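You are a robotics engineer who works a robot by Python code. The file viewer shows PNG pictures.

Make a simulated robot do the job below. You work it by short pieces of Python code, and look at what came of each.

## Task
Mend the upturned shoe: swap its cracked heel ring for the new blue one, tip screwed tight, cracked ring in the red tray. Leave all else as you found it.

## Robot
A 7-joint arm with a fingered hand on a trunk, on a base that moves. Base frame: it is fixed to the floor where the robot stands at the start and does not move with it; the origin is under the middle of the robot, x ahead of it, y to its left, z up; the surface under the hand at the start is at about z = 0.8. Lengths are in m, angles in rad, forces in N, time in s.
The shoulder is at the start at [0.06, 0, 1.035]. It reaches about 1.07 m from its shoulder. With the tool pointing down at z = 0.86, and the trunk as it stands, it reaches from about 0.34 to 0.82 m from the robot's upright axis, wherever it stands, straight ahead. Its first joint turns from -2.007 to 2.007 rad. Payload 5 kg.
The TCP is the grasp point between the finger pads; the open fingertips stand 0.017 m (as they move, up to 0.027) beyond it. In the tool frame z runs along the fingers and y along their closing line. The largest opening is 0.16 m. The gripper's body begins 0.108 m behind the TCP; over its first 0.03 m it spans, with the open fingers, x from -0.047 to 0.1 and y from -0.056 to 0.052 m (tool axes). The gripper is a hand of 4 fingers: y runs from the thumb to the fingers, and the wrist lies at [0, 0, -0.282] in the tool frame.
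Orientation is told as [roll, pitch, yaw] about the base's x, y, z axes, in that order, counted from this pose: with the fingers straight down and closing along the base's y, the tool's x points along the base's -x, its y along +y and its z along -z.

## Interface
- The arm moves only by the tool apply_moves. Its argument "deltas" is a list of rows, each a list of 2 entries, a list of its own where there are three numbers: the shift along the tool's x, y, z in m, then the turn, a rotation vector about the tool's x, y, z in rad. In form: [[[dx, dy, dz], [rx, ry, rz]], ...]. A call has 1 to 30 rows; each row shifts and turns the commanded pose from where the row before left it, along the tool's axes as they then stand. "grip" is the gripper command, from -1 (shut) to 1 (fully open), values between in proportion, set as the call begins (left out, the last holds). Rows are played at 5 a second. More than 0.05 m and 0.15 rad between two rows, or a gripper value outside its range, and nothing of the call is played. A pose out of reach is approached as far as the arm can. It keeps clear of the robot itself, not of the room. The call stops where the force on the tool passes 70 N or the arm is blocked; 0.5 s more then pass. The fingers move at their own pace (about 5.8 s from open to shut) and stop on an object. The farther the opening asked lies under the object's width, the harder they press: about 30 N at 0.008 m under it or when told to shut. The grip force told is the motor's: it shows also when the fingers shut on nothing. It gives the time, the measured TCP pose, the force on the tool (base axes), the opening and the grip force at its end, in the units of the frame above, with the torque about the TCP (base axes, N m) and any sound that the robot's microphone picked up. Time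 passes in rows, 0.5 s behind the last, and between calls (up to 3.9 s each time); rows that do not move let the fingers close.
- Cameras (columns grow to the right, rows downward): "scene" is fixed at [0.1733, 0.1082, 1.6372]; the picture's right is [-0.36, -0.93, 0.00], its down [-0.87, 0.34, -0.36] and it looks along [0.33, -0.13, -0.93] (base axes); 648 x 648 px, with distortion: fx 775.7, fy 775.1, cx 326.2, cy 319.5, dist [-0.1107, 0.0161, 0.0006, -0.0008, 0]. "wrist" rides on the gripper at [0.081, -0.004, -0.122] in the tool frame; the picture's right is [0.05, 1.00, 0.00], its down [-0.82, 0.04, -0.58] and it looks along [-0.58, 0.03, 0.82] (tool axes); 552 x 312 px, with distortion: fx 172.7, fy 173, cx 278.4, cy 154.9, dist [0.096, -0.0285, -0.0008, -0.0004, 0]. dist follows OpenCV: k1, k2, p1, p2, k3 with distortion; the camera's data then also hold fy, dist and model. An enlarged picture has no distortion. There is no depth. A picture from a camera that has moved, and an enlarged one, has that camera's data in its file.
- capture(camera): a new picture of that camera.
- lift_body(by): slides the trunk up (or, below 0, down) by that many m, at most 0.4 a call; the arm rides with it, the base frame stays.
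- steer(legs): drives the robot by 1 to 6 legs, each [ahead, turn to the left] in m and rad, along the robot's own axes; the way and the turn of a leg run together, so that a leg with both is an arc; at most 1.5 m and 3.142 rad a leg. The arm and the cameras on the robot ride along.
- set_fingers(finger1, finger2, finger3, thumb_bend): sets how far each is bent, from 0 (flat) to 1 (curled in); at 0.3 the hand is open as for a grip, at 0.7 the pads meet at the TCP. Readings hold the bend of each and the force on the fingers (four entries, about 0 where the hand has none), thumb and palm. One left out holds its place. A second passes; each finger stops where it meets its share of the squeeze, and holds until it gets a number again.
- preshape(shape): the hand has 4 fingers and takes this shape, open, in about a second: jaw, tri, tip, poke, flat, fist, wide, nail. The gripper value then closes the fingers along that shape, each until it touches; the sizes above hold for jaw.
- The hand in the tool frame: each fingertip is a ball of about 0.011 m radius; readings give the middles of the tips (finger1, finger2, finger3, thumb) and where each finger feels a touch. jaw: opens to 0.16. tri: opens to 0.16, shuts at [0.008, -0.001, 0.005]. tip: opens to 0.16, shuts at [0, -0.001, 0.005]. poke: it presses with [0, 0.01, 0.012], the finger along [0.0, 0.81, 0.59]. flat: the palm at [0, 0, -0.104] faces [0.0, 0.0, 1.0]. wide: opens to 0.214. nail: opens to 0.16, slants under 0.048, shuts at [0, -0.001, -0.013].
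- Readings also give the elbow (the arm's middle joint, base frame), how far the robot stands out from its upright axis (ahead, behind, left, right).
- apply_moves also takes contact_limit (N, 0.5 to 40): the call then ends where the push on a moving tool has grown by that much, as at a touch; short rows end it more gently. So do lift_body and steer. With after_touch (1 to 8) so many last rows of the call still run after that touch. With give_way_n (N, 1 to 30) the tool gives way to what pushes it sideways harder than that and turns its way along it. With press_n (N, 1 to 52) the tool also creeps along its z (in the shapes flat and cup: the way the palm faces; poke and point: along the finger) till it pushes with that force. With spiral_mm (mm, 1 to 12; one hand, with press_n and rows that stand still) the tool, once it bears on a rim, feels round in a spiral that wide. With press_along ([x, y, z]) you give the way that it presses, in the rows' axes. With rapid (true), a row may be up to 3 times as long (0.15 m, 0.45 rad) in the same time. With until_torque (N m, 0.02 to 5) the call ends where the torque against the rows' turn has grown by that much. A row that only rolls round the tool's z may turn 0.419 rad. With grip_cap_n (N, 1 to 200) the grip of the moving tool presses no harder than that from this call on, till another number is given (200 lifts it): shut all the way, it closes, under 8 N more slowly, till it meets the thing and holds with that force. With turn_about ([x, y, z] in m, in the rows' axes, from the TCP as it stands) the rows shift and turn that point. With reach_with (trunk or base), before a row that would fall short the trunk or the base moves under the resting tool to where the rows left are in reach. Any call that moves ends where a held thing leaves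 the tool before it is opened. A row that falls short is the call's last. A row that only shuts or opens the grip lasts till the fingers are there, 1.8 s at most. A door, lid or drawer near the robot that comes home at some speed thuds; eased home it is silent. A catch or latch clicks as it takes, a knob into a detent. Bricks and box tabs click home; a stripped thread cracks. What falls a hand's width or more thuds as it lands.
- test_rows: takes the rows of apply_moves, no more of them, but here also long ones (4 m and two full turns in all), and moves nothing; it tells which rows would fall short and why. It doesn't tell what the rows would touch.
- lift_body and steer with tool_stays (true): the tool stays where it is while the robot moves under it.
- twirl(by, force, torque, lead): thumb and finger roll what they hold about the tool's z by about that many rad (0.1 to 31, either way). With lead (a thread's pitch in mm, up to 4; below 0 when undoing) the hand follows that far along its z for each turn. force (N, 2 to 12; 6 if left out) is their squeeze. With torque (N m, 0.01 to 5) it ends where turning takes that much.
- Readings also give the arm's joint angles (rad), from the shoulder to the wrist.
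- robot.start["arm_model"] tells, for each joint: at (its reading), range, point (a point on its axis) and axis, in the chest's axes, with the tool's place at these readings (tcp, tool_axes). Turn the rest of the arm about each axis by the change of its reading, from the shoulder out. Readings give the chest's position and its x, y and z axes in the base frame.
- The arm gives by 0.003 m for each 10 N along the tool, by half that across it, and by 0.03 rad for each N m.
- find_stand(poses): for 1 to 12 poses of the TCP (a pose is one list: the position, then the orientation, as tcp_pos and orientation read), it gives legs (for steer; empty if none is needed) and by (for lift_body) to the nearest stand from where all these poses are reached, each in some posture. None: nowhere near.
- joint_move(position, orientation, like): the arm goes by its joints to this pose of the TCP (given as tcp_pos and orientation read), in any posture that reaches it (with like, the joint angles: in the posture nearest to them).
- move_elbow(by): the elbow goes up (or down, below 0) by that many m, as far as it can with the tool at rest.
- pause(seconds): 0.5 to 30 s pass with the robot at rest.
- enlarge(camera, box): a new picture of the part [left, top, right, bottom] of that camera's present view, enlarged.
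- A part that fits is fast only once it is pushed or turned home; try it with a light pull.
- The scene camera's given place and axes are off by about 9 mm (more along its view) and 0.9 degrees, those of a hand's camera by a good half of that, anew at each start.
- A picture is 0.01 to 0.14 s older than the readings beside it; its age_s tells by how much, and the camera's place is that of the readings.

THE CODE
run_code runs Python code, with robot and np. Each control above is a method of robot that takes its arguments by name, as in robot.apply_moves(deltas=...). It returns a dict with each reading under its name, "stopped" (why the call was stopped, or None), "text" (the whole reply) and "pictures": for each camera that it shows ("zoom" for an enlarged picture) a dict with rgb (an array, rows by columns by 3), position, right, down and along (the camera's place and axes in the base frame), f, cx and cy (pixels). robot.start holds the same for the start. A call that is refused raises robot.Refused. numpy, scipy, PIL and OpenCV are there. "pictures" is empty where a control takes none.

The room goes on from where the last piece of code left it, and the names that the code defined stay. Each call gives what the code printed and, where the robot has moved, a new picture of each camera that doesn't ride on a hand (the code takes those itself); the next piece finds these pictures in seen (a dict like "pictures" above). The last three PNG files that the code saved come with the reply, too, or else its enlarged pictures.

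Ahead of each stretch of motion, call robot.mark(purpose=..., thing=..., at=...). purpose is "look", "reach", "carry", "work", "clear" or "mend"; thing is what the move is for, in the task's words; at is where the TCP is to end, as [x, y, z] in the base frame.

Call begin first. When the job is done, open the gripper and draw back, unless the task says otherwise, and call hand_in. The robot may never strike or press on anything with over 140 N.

Request:
begin()

```text
The code runs in /workdir/runs/start0.
time_s: 0.0
tcp_pos: [0.4951, -0.181, 1.0483]
orientation: [0.0, 0.001, 0.0]
contact_force: [1.0, -0.2, -0.2]
moment: [0.01, 0.02, 0.02]
gripper_width: 0.1599
grasp_force: 0.2
shape: jaw
bend: [0.3, 0.3, 0.3, 0.3]
finger forces: [0.1, 0.1, 0.0, 0.0, 0.0, 0.0]
fingertips: [[0.0298, 0.0903, 0.0066], [-0.0001, 0.0895, 0.0073], [-0.0303, 0.09, 0.0073], [-0.0003, -0.0915, 0.0039]]
joint angles: [0.305, 0.117, -0.094, 1.77, -0.421, 1.491, -2.407]
elbow: [0.1396, -0.0305, 1.4154]
trunk travel left (down, up): [-0.644, 0.346]
robot x, y, heading: [-0.0015, 0.0014, -0.007]
stands out: [0.562, 0.302, 0.345, 0.345]
chest position: [-0.0, -0.0002, 1.0354]
chest axes: [[1.0, 0.0, 0.0], [0.0, 1.0, 0.0], [0.0, 0.0, 1.0]]
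at 0 s; pictures: scene
```

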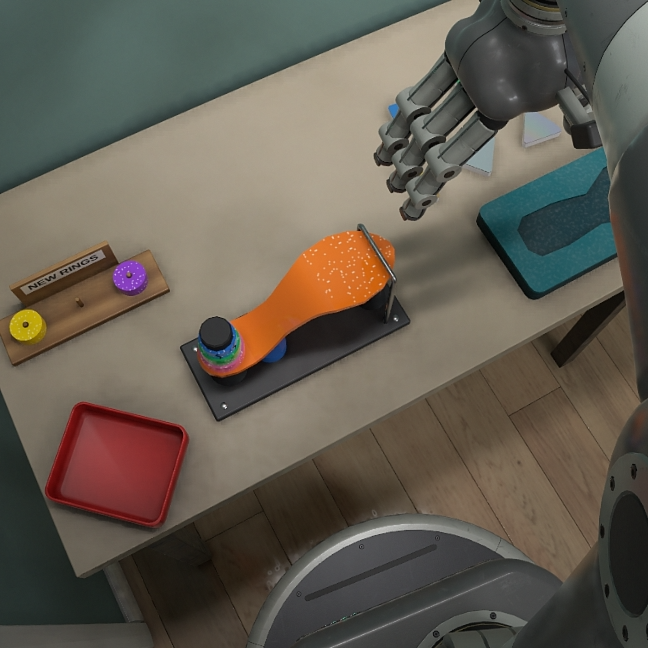

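```python
from PIL import Image
import cv2, json
def sv(p,name):
    Image.fromarray(np.asarray(p['rgb']).astype('uint8')).save(name)
print({k:v for k,v in robot.start.items() if k not in('pictures','text')})
Z={}
for n,b in dict(heel=[170,295,300,425],rack=[0,220,180,400],all=[150,200,430,480]).items():
    r=robot.enlarge(camera='scene',box=b)
    p=r['pictures']['zoom']; Z[n]=p
    sv(p,n+'.png'); print({k:v for k,v in p.items() if k!='rgb'},p['rgb'].shape)
print({k:v for k,v in robot.start['pictures']['scene'].items() if k!='rgb'})
```

```text
{'stopped': None, 'time_s': 0.0, 'tcp_pos': [0.4951, -0.181, 1.0483], 'orientation': [0.0, 0.001, 0.0], 'contact_force': [1.0, -0.2, -0.2], 'moment': [0.01, 0.02, 0.02], 'gripper_width': 0.1599, 'grasp_force': 0.2, 'shape': 'jaw', 'bend': [0.3, 0.3, 0.3, 0.3], 'finger forces': [0.1, 0.1, 0.0, 0.0, 0.0, 0.0], 'fingertips': [[0.0298, 0.0903, 0.0066], [-0.0001, 0.0895, 0.0073], [-0.0303, 0.09, 0.0073], [-0.0003, -0.0915, 0.0039]], 'joint angles': [0.305, 0.117, -0.094, 1.77, -0.421, 1.491, -2.407], 'elbow': [0.1396, -0.0305, 1.4154], 'trunk travel left (down, up)': [-0.644, 0.346], 'robot x, y, heading': [-0.0015, 0.0014, -0.007], 'stands out': [0.562, 0.302, 0.345, 0.345], 'chest position': [-0.0, -0.0002, 1.0354], 'chest axes': [[1.0, 0.0, 0.0], [0.0, 1.0, 0.0], [0.0, 0.0, 1.0]], 'arm_model': {'at': [0.30491, 0.11781, -0.09512, 1.76907, -0.42062, 1.49051, -2.40611], 'range': [[-1.95477, 1.95477], [-0.31416, 2.70526], [-2.56563, 2.56563], [0.03491, 2.56563], [-2.86234, 2.86234], [-2.86234, 2.86234], [-3.00197, 3.00197]], 'point': [[0.06, 0.0, -0.0999], [0.06, 0.0, 0.0001], [0.073, -0.0041, 0.1153], [0.1395, -0.029, 0.3796], [0.261, -0.0802, 0.3782], [0.4947, -0.1799, 0.2953], [0.4947, -0.1799, 0.2253]], 'axis': [[0.0, 0.0, -1.0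], [0.3002, 0.9539, 0.0], [0.1121, -0.0353, 0.9931], [0.3887, 0.9213, -0.0111], [0.8745, -0.3728, -0.3102], [0.6421, 0.581, -0.5001], [0.0, 0.0, -1.0]], 'slides': [False, False, False, False, False, False, False], 'tcp': [0.4947, -0.1799, 0.0136], 'tool_axes': [[-1.0, 0.0, 0.0], [0.0, 1.0, 0.0], [0.0, 0.0, -1.0]]}}
{'position': array([0.1733, 0.1082, 1.6372]), 'right': array([-0.3585, -0.9335,  0.    ]), 'down': array([-0.8723,  0.335 , -0.3562]), 'along': array([ 0.3325, -0.1277, -0.9344]), 'f': 3838.3, 'cx': 777.4, 'cy': 122.0, 'age_s': 0.031} (648, 648, 3)
{'position': array([0.1733, 0.1082, 1.6372]), 'right': array([-0.3585, -0.9335,  0.    ]), 'down': array([-0.8723,  0.335 , -0.3562]), 'along': array([ 0.3325, -0.1277, -0.9344]), 'f': 2697.0, 'cx': 1158.0, 'cy': 358.1, 'age_s': 0.031} (648, 648, 3)
{'position': array([0.1733, 0.1082, 1.6372]), 'right': array([-0.3585, -0.9335,  0.    ]), 'down': array([-0.8723,  0.335 , -0.3562]), 'along': array([ 0.3325, -0.1277, -0.9344]), 'f': 1777.4, 'cx': 408.0, 'cy': 276.3, 'age_s': 0.031} (648, 648, 3)
{'position': array([0.1733, 0.1082, 1.6372]), 'right': array([-0.3585, -0.9335,  0.    ]), 'down': array([-0.8723,  0.335 , -0.3562]), 'along': array([ 0.3325, -0.1277, -0.9344]), 'f': 775.7, 'cx': 326.2, 'cy': 319.5, 'fy': 775.1, 'dist': array([-0.1107,  0.0161,  0.0006, -0.0008,  0.    ]), 'model': 'radial', 'age_s': 0.031}
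at 0 s; pictures: heel.png, rack.png, all.png
```

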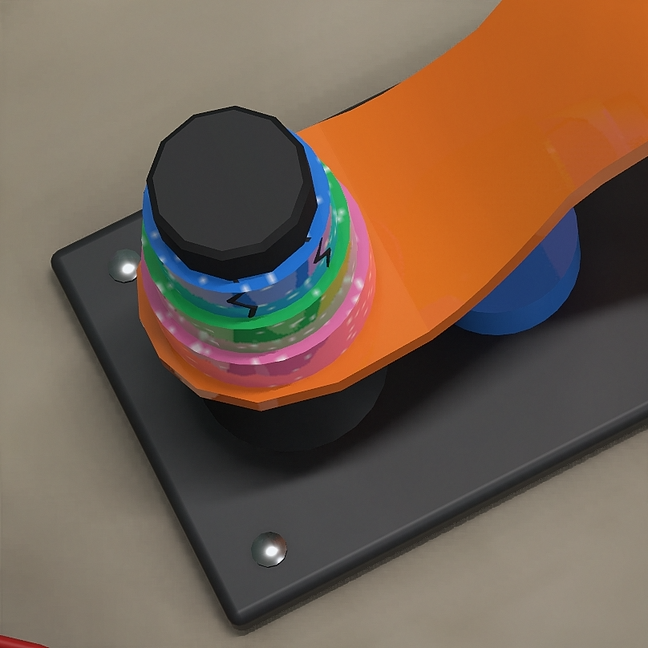

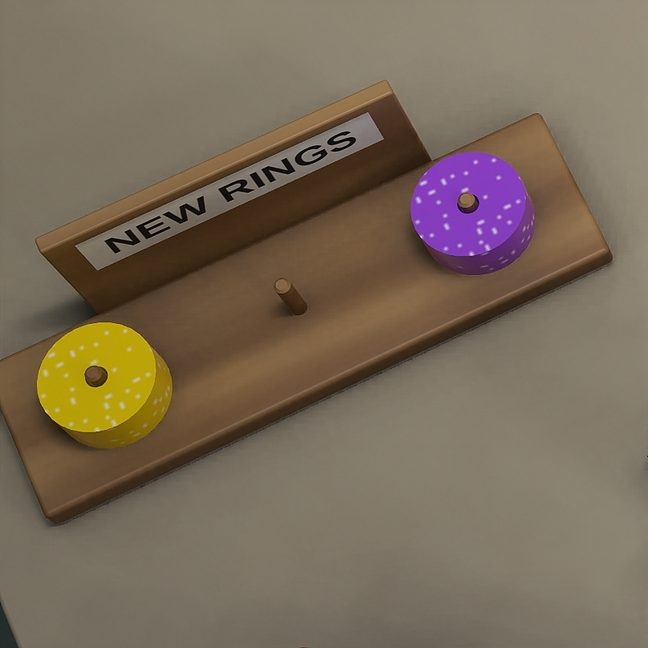

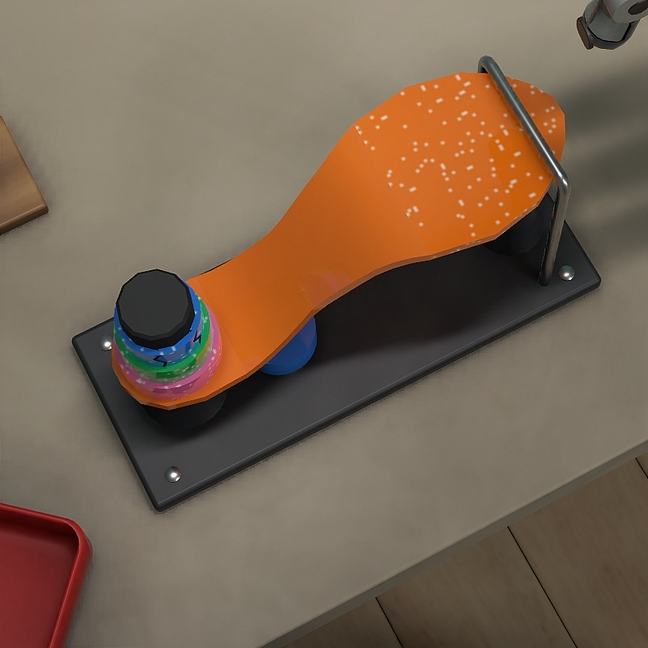

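```python
for n,b in dict(blue=[235,305,315,385],hand=[340,40,620,320]).items():
    r=robot.enlarge(camera='scene',box=b)
    p=r['pictures']['zoom']; Z[n]=p
    sv(p,n+'.png')
r=robot.capture(camera='wrist'); W0=r['pictures']['wrist']; 
Image.fromarray(W0['rgb']).resize((1104,624),Image.LANCZOS).save('w0.png')
print({k:v for k,v in W0.items() if k!='rgb'})
```

```text
{'position': array([ 0.4134, -0.1833,  1.1717]), 'right': array([-5.260e-02,  9.986e-01,  4.000e-04]), 'down': array([0.8153, 0.0427, 0.5774]), 'along': array([ 0.5767,  0.0308, -0.8164]), 'f': 172.7, 'cx': 278.4, 'cy': 154.9, 'fy': 173.0, 'dist': array([ 0.096 , -0.0285, -0.0008, -0.0004,  0.    ]), 'model': 'radial', 'age_s': 0.037}
at 0 s; pictures: blue.png, hand.png, w0.png
```

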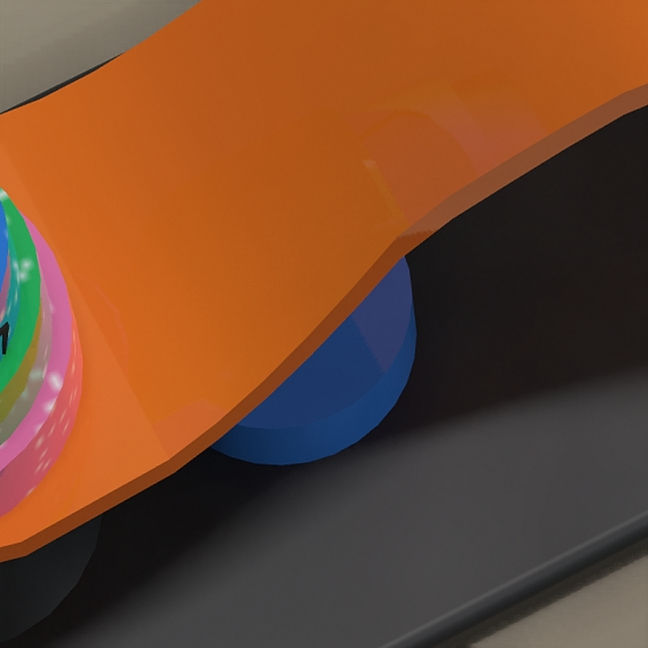

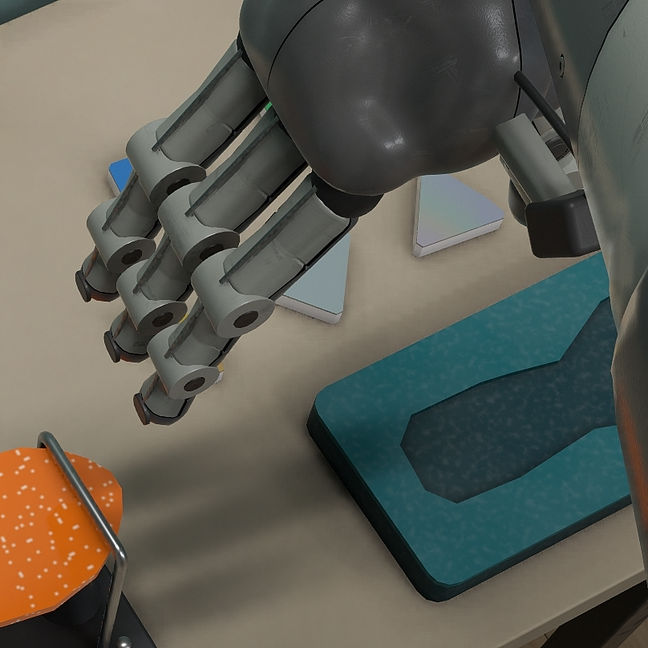

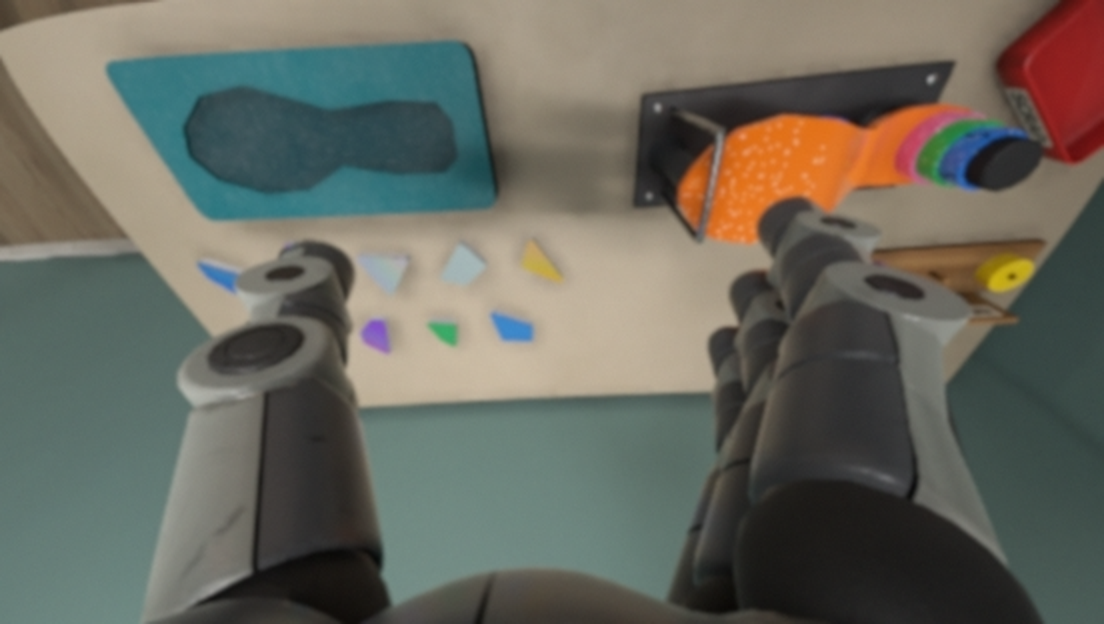

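```python
for n,(c,b) in dict(w1=('wrist',[380,10,552,182]),w2=('wrist',[300,10,460,170]),w3=('wrist',[40,0,300,260])).items():
    r=robot.enlarge(camera=c,box=b)
    p=r['pictures']['zoom']; Z[n]=p
    sv(p,n+'.png')
```

```text
at 0 s; pictures: w1.png, w2.png, w3.png
```

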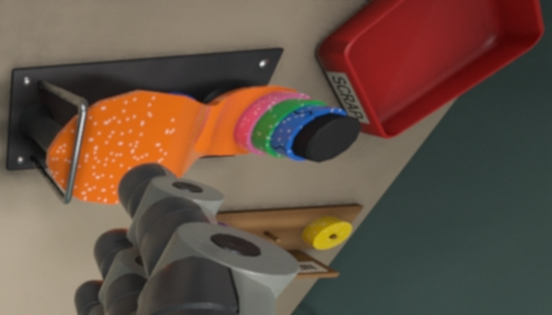

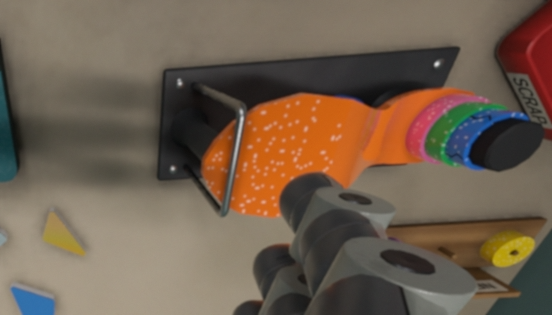

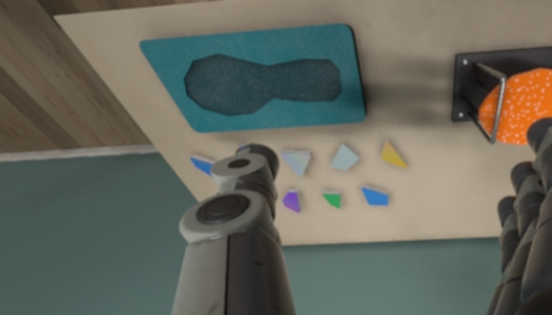

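```python
S0=robot.start['pictures']['scene']
def ray(p,u,v):
    if 'dist' in p:
        K=np.array([[p['f'],0,p['cx']],[0,p.get('fy',p['f']),p['cy']],[0,0,1]])
        x,y=cv2.undistortPointsIter(np.array([[[u,v]]],float),K,np.array(p['dist'],float),None,None,(3,100,1e-9))[0,0]
    else: x,y=(u-p['cx'])/p['f'],(v-p['cy'])/p['f']
    d=np.array(p['along'])+x*np.array(p['right'])+y*np.array(p['down'])
    return np.array(p['position']),d/np.linalg.norm(d)
def onz(p,u,v,z):
    o,d=ray(p,u,v); return o+d*(z-o[2])/d[2]
def proj(p,X):
    d=np.array(X)-np.array(p['position']); c=np.array([d@p['right'],d@p['down'],d@p['along']])
    if 'dist' in p:
        K=np.array([[p['f'],0,p['cx']],[0,p.get('fy',p['f']),p['cy']],[0,0,1]])
        return cv2.projectPoints(c[None],np.zeros(3),np.zeros(3),K,np.array(p['dist'],float))[0][0,0]
    return np.array([p['cx']+p['f']*c[0]/c[2],p['cy']+p['f']*c[1]/c[2]])
def tri(*obs):
    A=np.zeros((3,3));b=np.zeros(3);rs=[]
    for p,u,v in obs:
        o,d=ray(p,u,v);M=np.eye(3)-np.outer(d,d);A+=M;b+=M@o;rs.append((o,M))
    X=np.linalg.solve(A,b)
    return X,[float(np.linalg.norm(M@(X-o))) for o,M in rs]
np.set_printoptions(precision=4,suppress=True)
print('tip',tri((Z['heel'],229,182),(Z['w2'],512,145)))
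print('screw near heel',tri((Z['all'],173,474),(Z['w2'],439,63)))
print('screw near toe',tri((Z['all'],567,273),(Z['w2'],180,83)))
print('plate corner',tri((Z['all'],160,508),(Z['w2'],459,47)))
print('yellow',tri((Z['rack'],96,376),(Z['w1'],331,236)))
print('bar',tri((Z['all'],567,185),(Z['w2'],242,108)),tri((Z['all'],485,61),(Z['w2'],224,212)))
for z in (0.81,0.82,0.83,0.85):
    print(z,[onz(Z['blue'],*q,z) for q in [(213,445),(280,464),(350,443),(400,395),(416,340)]])
print('purple',onz(Z['rack'],411,205,0.83),onz(Z['rack'],527,205,0.83))
print('tip',onz(Z['heel'],146,182,0.93),onz(Z['heel'],313,182,0.93))
for n,b in dict(a=[0,130,250,380],b=[0,380,268,648],c=[200,0,460,260]).items():
    r=robot.enlarge(camera='scene',box=b)
    p=r['pictures']['zoom']; Z[n]=p
    sv(p,n+'.png')
```

```text
tip (array([0.4594, 0.1169, 0.9164]), [0.0021477609826953997, 0.002147760982695429])
screw near heel (array([0.418, 0.137, 0.8  ]), [0.0015741226610717196, 0.0015741226610716938])
screw near toe (array([ 0.4485, -0.085 ,  0.7858]), [0.00024627151621225204, 0.00024627151621227513])
plate corner (array([0.4052, 0.1484, 0.7981]), [0.0019742579202729625, 0.0019742579202730913])
yellow (array([0.5881, 0.3206, 0.8176]), [0.004884717251019611, 0.004884717251019534])
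bar (array([ 0.4483, -0.0728,  0.9102]), [0.0010465406447096835, 0.00104654064470988]) (array([ 0.5216, -0.0626,  0.9082]), [0.002376084831334709, 0.0023760848313346197])
0.81 [array([0.4484, 0.0805, 0.81  ]), array([0.4425, 0.0727, 0.81  ]), array([0.4419, 0.0626, 0.81  ]), array([0.446 , 0.0538, 0.81  ]), array([0.4528, 0.049 , 0.81  ])]
0.82 [array([0.4451, 0.0808, 0.82  ]), array([0.4392, 0.0731, 0.82  ]), array([0.4386, 0.0632, 0.82  ]), array([0.4427, 0.0545, 0.82  ]), array([0.4494, 0.0497, 0.82  ])]
0.83 [array([0.4418, 0.0811, 0.83  ]), array([0.436 , 0.0736, 0.83  ]), array([0.4354, 0.0637, 0.83  ]), array([0.4394, 0.0551, 0.83  ]), array([0.446 , 0.0504, 0.83  ])]
0.85 [array([0.4351, 0.0818, 0.85  ]), array([0.4295, 0.0744, 0.85  ]), array([0.4289, 0.0648, 0.85  ]), array([0.4328, 0.0564, 0.85  ]), array([0.4393, 0.0518, 0.85  ])]
purple [0.5983 0.207  0.83  ] [0.5847 0.1715 0.83  ]
tip [0.4576 0.1316 0.93  ] [0.4458 0.101  0.93  ]
at 0 s; pictures: a.png, b.png, c.png
```

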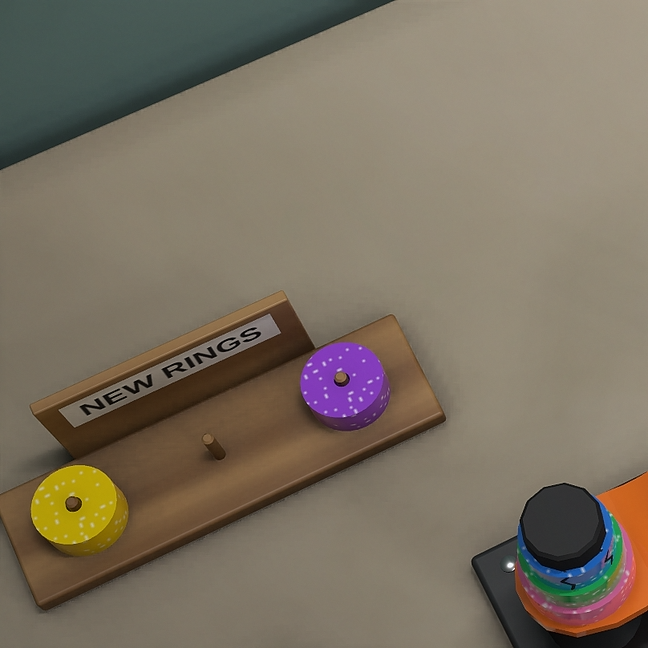

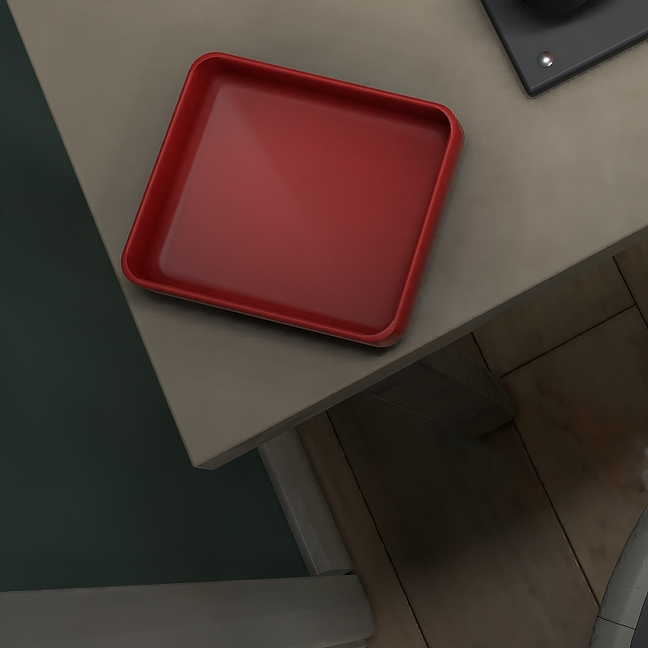

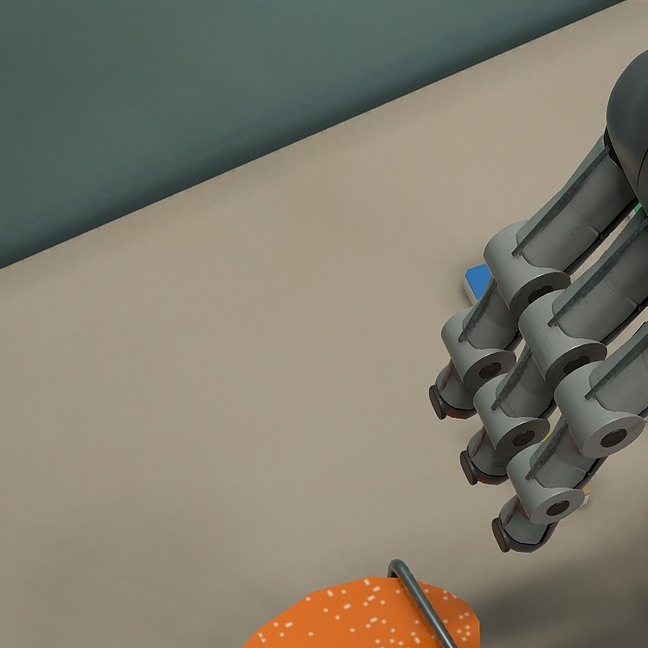

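```python
from scipy.spatial.transform import Rotation as Rot, Slerp
R0=np.diag([-1.,1,-1])
def Rm(o): return Rot.from_euler('xyz',o).as_matrix()@R0
last=robot.start
def upd(r,show=True):
    global last
    last=r
    if show:
        print({k:r.get(k) for k in ('stopped','time_s','tcp_pos','orientation','contact_force','moment','gripper_width','grasp_force','finger forces')})
    return r
def rows_from(poses,p0=None,Rc=None):
    p=np.array(last['tcp_pos']) if p0 is None else p0; R=Rm(last['orientation']) if Rc is None else Rc
    rows=[]
    for q,Q in poses:
        rows.append([(R.T@(q-p)).tolist(),Rot.from_matrix(R.T@Q).as_rotvec().tolist()]); p,R=q,Q
    return rows
def path(pts,ori=None,step=0.035,astep=0.11,smooth=2):
    """flowing path through the corner points pts; the turn is spread over the way"""
    p0=np.array(last['tcp_pos']);Ra=Rm(last['orientation']);Rb=Ra if ori is None else Rm(ori)
    P=[p0]+[np.array(q,float) for q in pts]
    for _ in range(smooth if len(P)>2 else 0):
        Q=[P[0]]
        for i in range(1,len(P)-1):
            for nb in (P[i-1],P[i+1]):
                d=nb-P[i];L=np.linalg.norm(d);Q.append(P[i]+d*min(0.25,0.015/max(L,1e-9)))
        P=Q+[P[-1]]
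    P=np.array(P);s=np.r_[0,np.cumsum(np.linalg.norm(np.diff(P,axis=0),axis=1))]
    ang=Rot.from_matrix(Ra.T@Rb).magnitude()
    n=int(max(2,np.ceil(1.25*max(s[-1]/step,ang/astep))));n=min(n,30)
    t=np.arange(1,n+1)/n;t=0.5*t+0.5*(3*t**2-2*t**3)
    sl=Slerp([0,1],Rot.from_matrix([Ra,Rb]))
    return rows_from([(np.array([np.interp(u*s[-1],s,P[:,k]) for k in range(3)]),sl(min(u,1)).as_matrix()) for u in t])
rows=path([[0.40,0.066,0.955]],[0,-0.5,0])
print(len(rows),robot.test_rows(deltas=rows)['text'])
print(Rm([0,-0.5,0]))
for n,b in dict(h6=[166,296,274,404],b6=[220,290,328,398],r6=[70,225,178,333]).items():
    r=robot.enlarge(camera='scene',box=b)
    p=r['pictures']['zoom']; Z[n]=p
    sv(p,n+'.png')
im=Z['b6']['rgb'].astype(float);Image.fromarray((255*(im/255)**0.5).astype('uint8')).save('b6.png')
```

```text
11 would fall short: row 10, 11 (row 10: joint 4 at its end (1 is at the shoulder); short by 0.017 m and 0.035 rad; the last pose is in reach with the trunk moved by -0.05 m; with reach_with the robot looks for a place from which the rows are in reach)
fingertips at the last pose, as now bent (base frame): [[0.377, 0.157, 0.935], [0.403, 0.157, 0.949], [0.43, 0.157, 0.964], [0.402, -0.025, 0.952]]
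[[-0.8776  0.      0.4794]
 [ 0.      1.      0.    ]
 [-0.4794  0.     -0.8776]]
at 0 s; pictures: scene, h6.png, r6.png, b6.png
```

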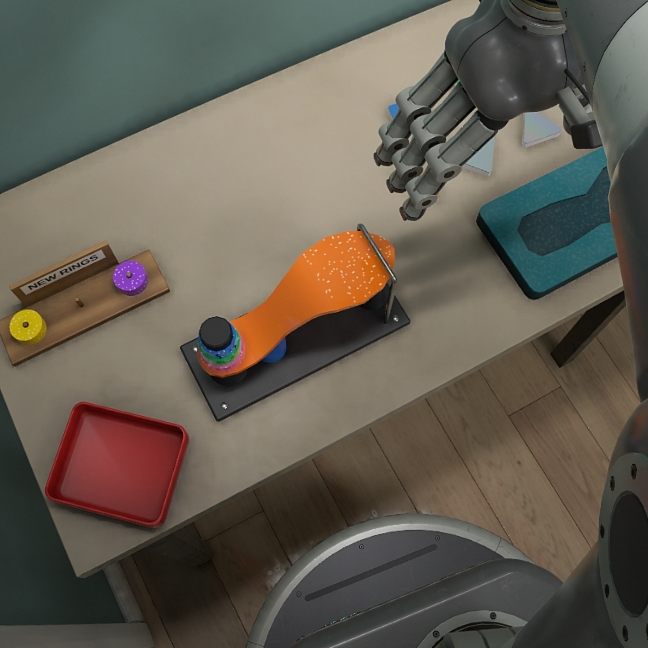

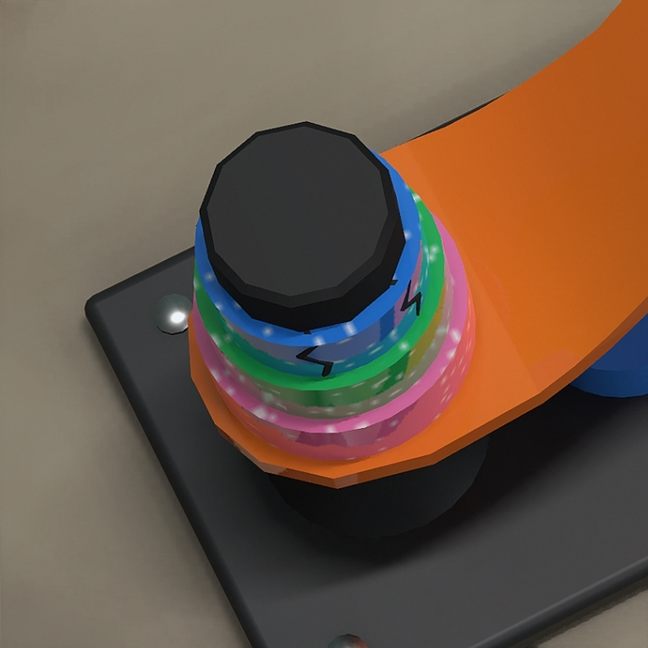

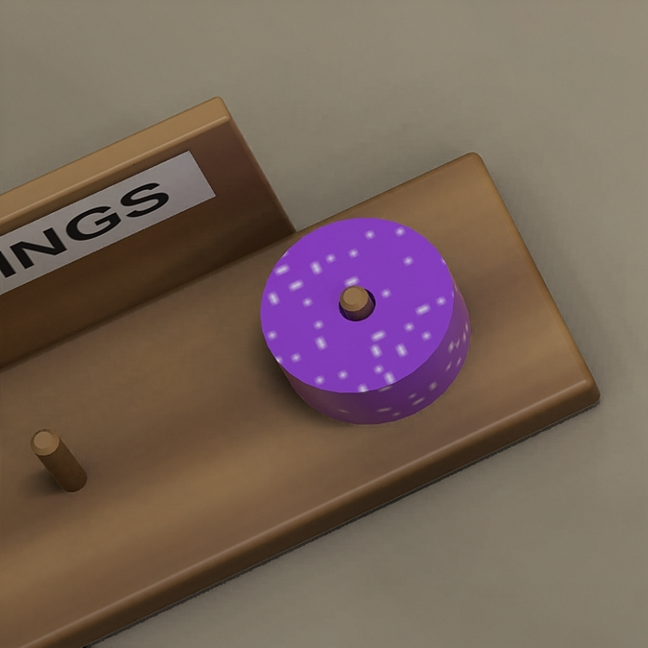

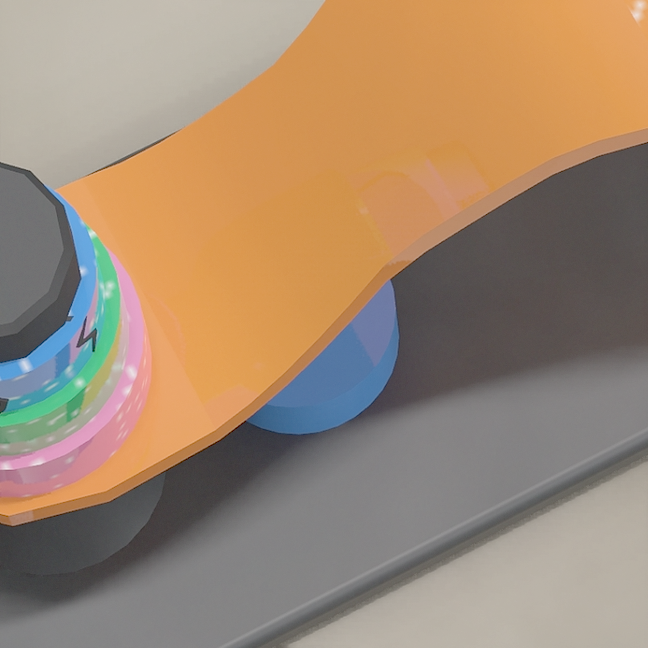

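```python
for tp,pt in [([0.40,0.06,0.945],-0.35),([0.39,0.06,0.935],-0.3),([0.385,0.06,0.925],-0.25),([0.39,0.06,0.93],-0.2)]:
    rows=path([tp],[0,pt,0])
    cam=np.array(tp)+Rm([0,pt,0])@np.array([0.081,-0.004,-0.122])
    print(tp,pt,cam,len(rows),robot.test_rows(deltas=rows)['text'])
```

```text
[0.4, 0.06, 0.945] -0.35 [0.2821 0.056  1.0318] 10 every row is in reach
fingertips at the last pose, as now bent (base frame): [[0.374, 0.151, 0.929], [0.402, 0.151, 0.939], [0.43, 0.151, 0.949], [0.401, -0.031, 0.942]]
[0.39, 0.06, 0.935] -0.3 [0.2766 0.056  1.0276] 11 every row is in reach
fingertips at the last pose, as now bent (base frame): [[0.363, 0.151, 0.92], [0.392, 0.151, 0.929], [0.42, 0.151, 0.938], [0.391, -0.031, 0.932]]
[0.385, 0.06, 0.925] -0.25 [0.2763 0.056  1.0232] 11 every row is in reach
fingertips at the last pose, as now bent (base frame): [[0.357, 0.151, 0.911], [0.386, 0.151, 0.919], [0.416, 0.151, 0.926], [0.386, -0.031, 0.922]]
[0.39, 0.06, 0.93] -0.2 [0.2864 0.056  1.0335] 11 every row is in reach
fingertips at the last pose, as now bent (base frame): [[0.362, 0.151, 0.917], [0.391, 0.151, 0.923], [0.421, 0.151, 0.929], [0.391, -0.031, 0.926]]
at 0 s; pictures: scene
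```

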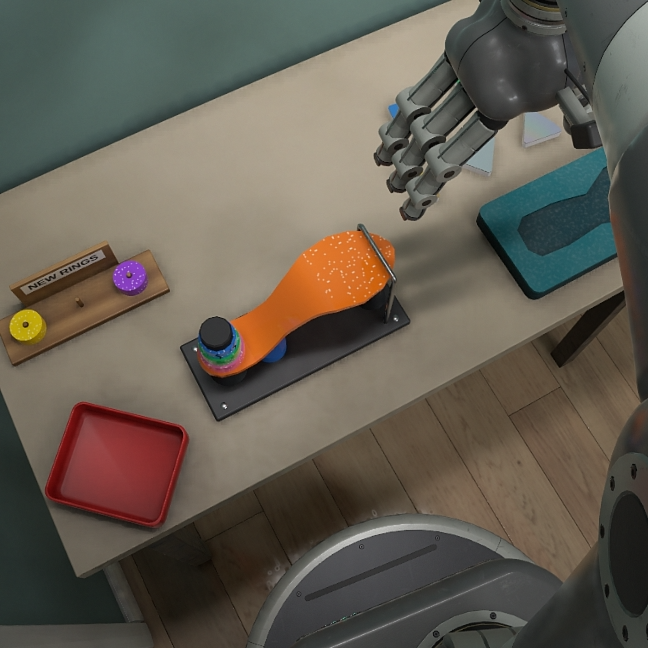

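```python
tp=[0.398,0.06,0.948]
robot.mark(purpose='look',thing='new blue ring',at=tp)
r=upd(robot.apply_moves(deltas=path([[0.412,0.0,0.982],tp],[0,-0.35,0])))
r=robot.capture(camera='wrist'); W1=r['pictures']['wrist']
Image.fromarray(W1['rgb']).resize((1104,624),Image.LANCZOS).save('w0.png')
def zoom(cam,X,half,name,ref=None):
    ref=ref or robot.capture(camera=cam)['pictures'][cam]
    u,v=proj(ref,X);H,Wd=ref['rgb'].shape[:2]
    hw=half*Wd/H
    u=np.clip(u,hw,Wd-hw);v=np.clip(v,half,H-half)
    p=robot.enlarge(camera=cam,box=[int(u-hw),int(v-half),int(u+hw),int(v+half)])['pictures']['zoom'];Z[name]=p
    im=Image.fromarray(p['rgb'])
    if cam=='wrist': im=im.resize((im.width*2,im.height*2),Image.LANCZOS)
    im.save(name+'.png');return p
zoom('wrist',[0.463,0.066,0.815],30,'wb',W1);zoom('wrist',[0.463,0.05,0.85],75,'wc',W1)
```

```text
{'stopped': None, 'time_s': 7.1, 'tcp_pos': [0.3957, 0.0616, 0.9477], 'orientation': [-0.003, -0.352, -0.003], 'contact_force': [0.3, -0.6, 0.1], 'moment': [0.04, -0.02, -0.04], 'gripper_width': 0.1599, 'grasp_force': 0.1, 'finger forces': [0.1, 0.0, 0.1, 0.0, 0.0, 0.0]}
at 7 s; pictures: scene, w0.png, wb.png, wc.png
```

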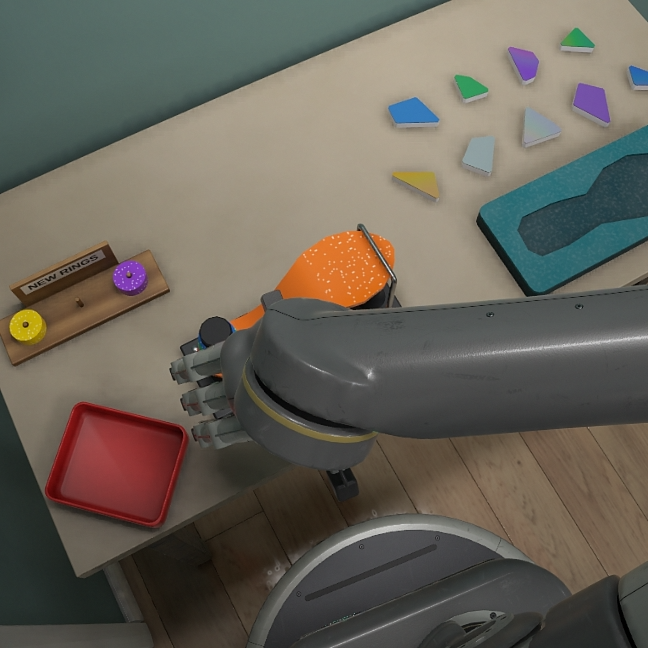

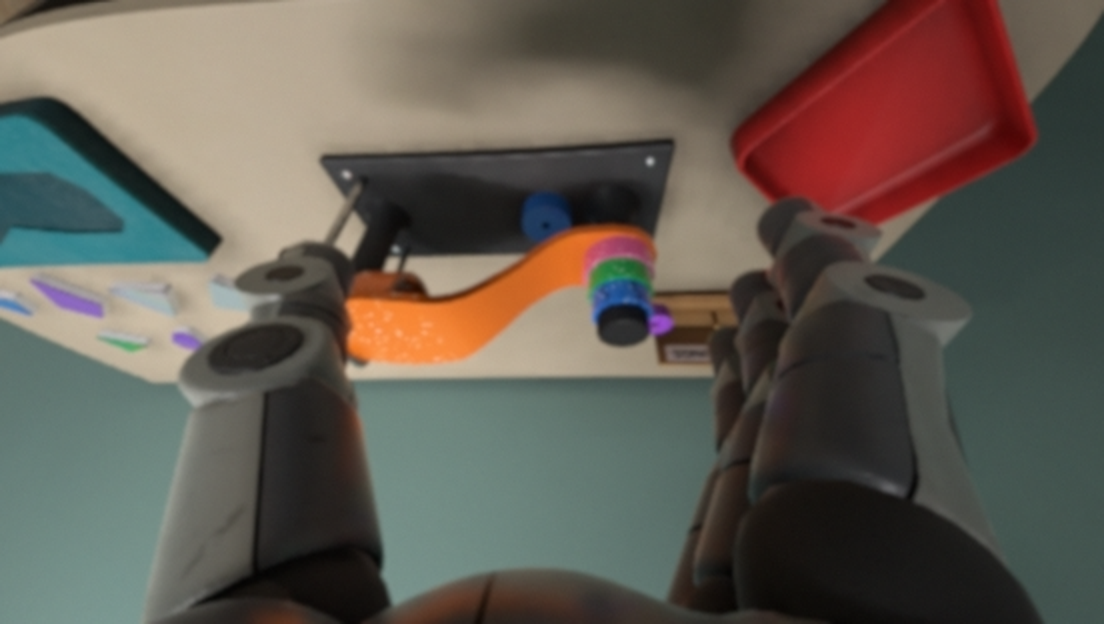

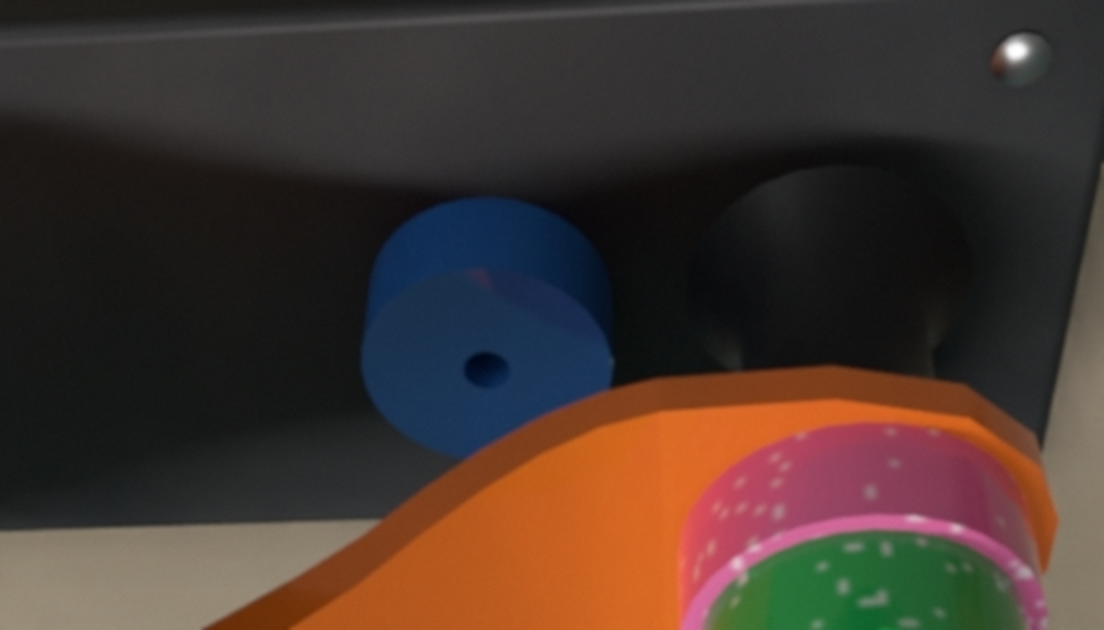

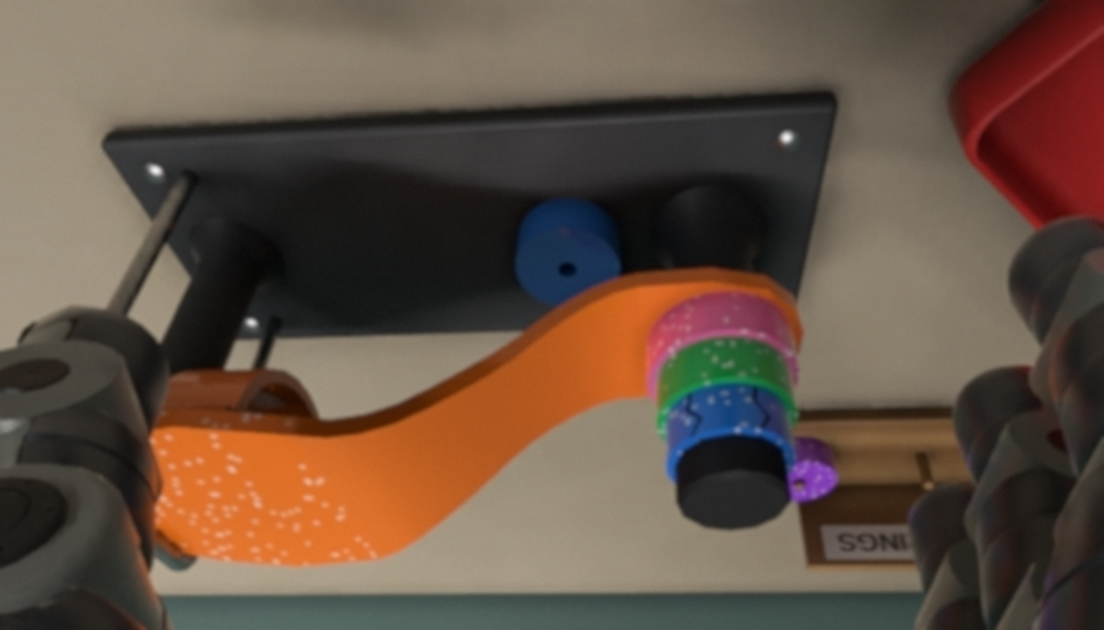

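```python
L1=dict(last);L0=robot.start
S1=seen['scene'];print({k:v for k,v in S1.items() if k!='rgb'});print(last['text'])
Z['wb1']=Z['wb'];Z['wc1']=Z['wc']
zoom('wrist',[0.459,0.117,0.89],36,'wh1',W1)
def zbox(cam,box,name):
    p=robot.enlarge(camera=cam,box=[int(b) for b in box])['pictures']['zoom'];Z[name]=p
    im=Image.fromarray(p['rgb'])
    if cam=='wrist': im=im.resize((im.width*2,im.height*2),Image.LANCZOS)
    im.save(name+'.png');return p
zbox('wrist',[60,100,237,200],'wt1');zbox('wrist',[320,90,515,200],'wf1')
```

```text
{'position': array([0.1733, 0.1082, 1.6372]), 'right': array([-0.3585, -0.9335,  0.    ]), 'down': array([-0.8723,  0.335 , -0.3562]), 'along': array([ 0.3325, -0.1277, -0.9344]), 'f': 775.7, 'cx': 326.2, 'cy': 319.5, 'fy': 775.1, 'dist': array([-0.1107,  0.0161,  0.0006, -0.0008,  0.    ]), 'model': 'radial', 'age_s': 0.036}
time_s: 7.1
tcp_pos: [0.3957, 0.0616, 0.9477]
orientation: [-0.003, -0.352, -0.003]
contact_force: [0.3, -0.6, 0.1]
moment: [0.04, -0.02, -0.04]
gripper_width: 0.1599
grasp_force: 0.1
shape: jaw
bend: [0.3, 0.3, 0.3, 0.3]
finger forces: [0.1, 0.0, 0.1, 0.0, 0.0, 0.0]
fingertips: [[0.0298, 0.0897, 0.0058], [0.0001, 0.0898, 0.0059], [-0.0305, 0.0901, 0.0066], [-0.0003, -0.0915, 0.0039]]
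joint angles: [1.426, 0.937, 2.143, 2.55, -1.541, 1.442, -0.665]
elbow: [0.1388, -0.2925, 1.2812]
joints allow a turn about the tool's z of: [3.665, -2.269]
trunk travel left (down, up): [-0.644, 0.346]
robot x, y, heading: [-0.0015, 0.0014, -0.007]
stands out: [0.441, 0.302, 0.345, 0.375]
chest position: [-0.0001, -0.0003, 1.0354]
chest axes: [[1.0, -0.0001, 0.0001], [0.0001, 1.0, 0.0002], [-0.0001, -0.0002, 1.0]]
at 7 s; pictures: wh1.png, wt1.png, wf1.png
```

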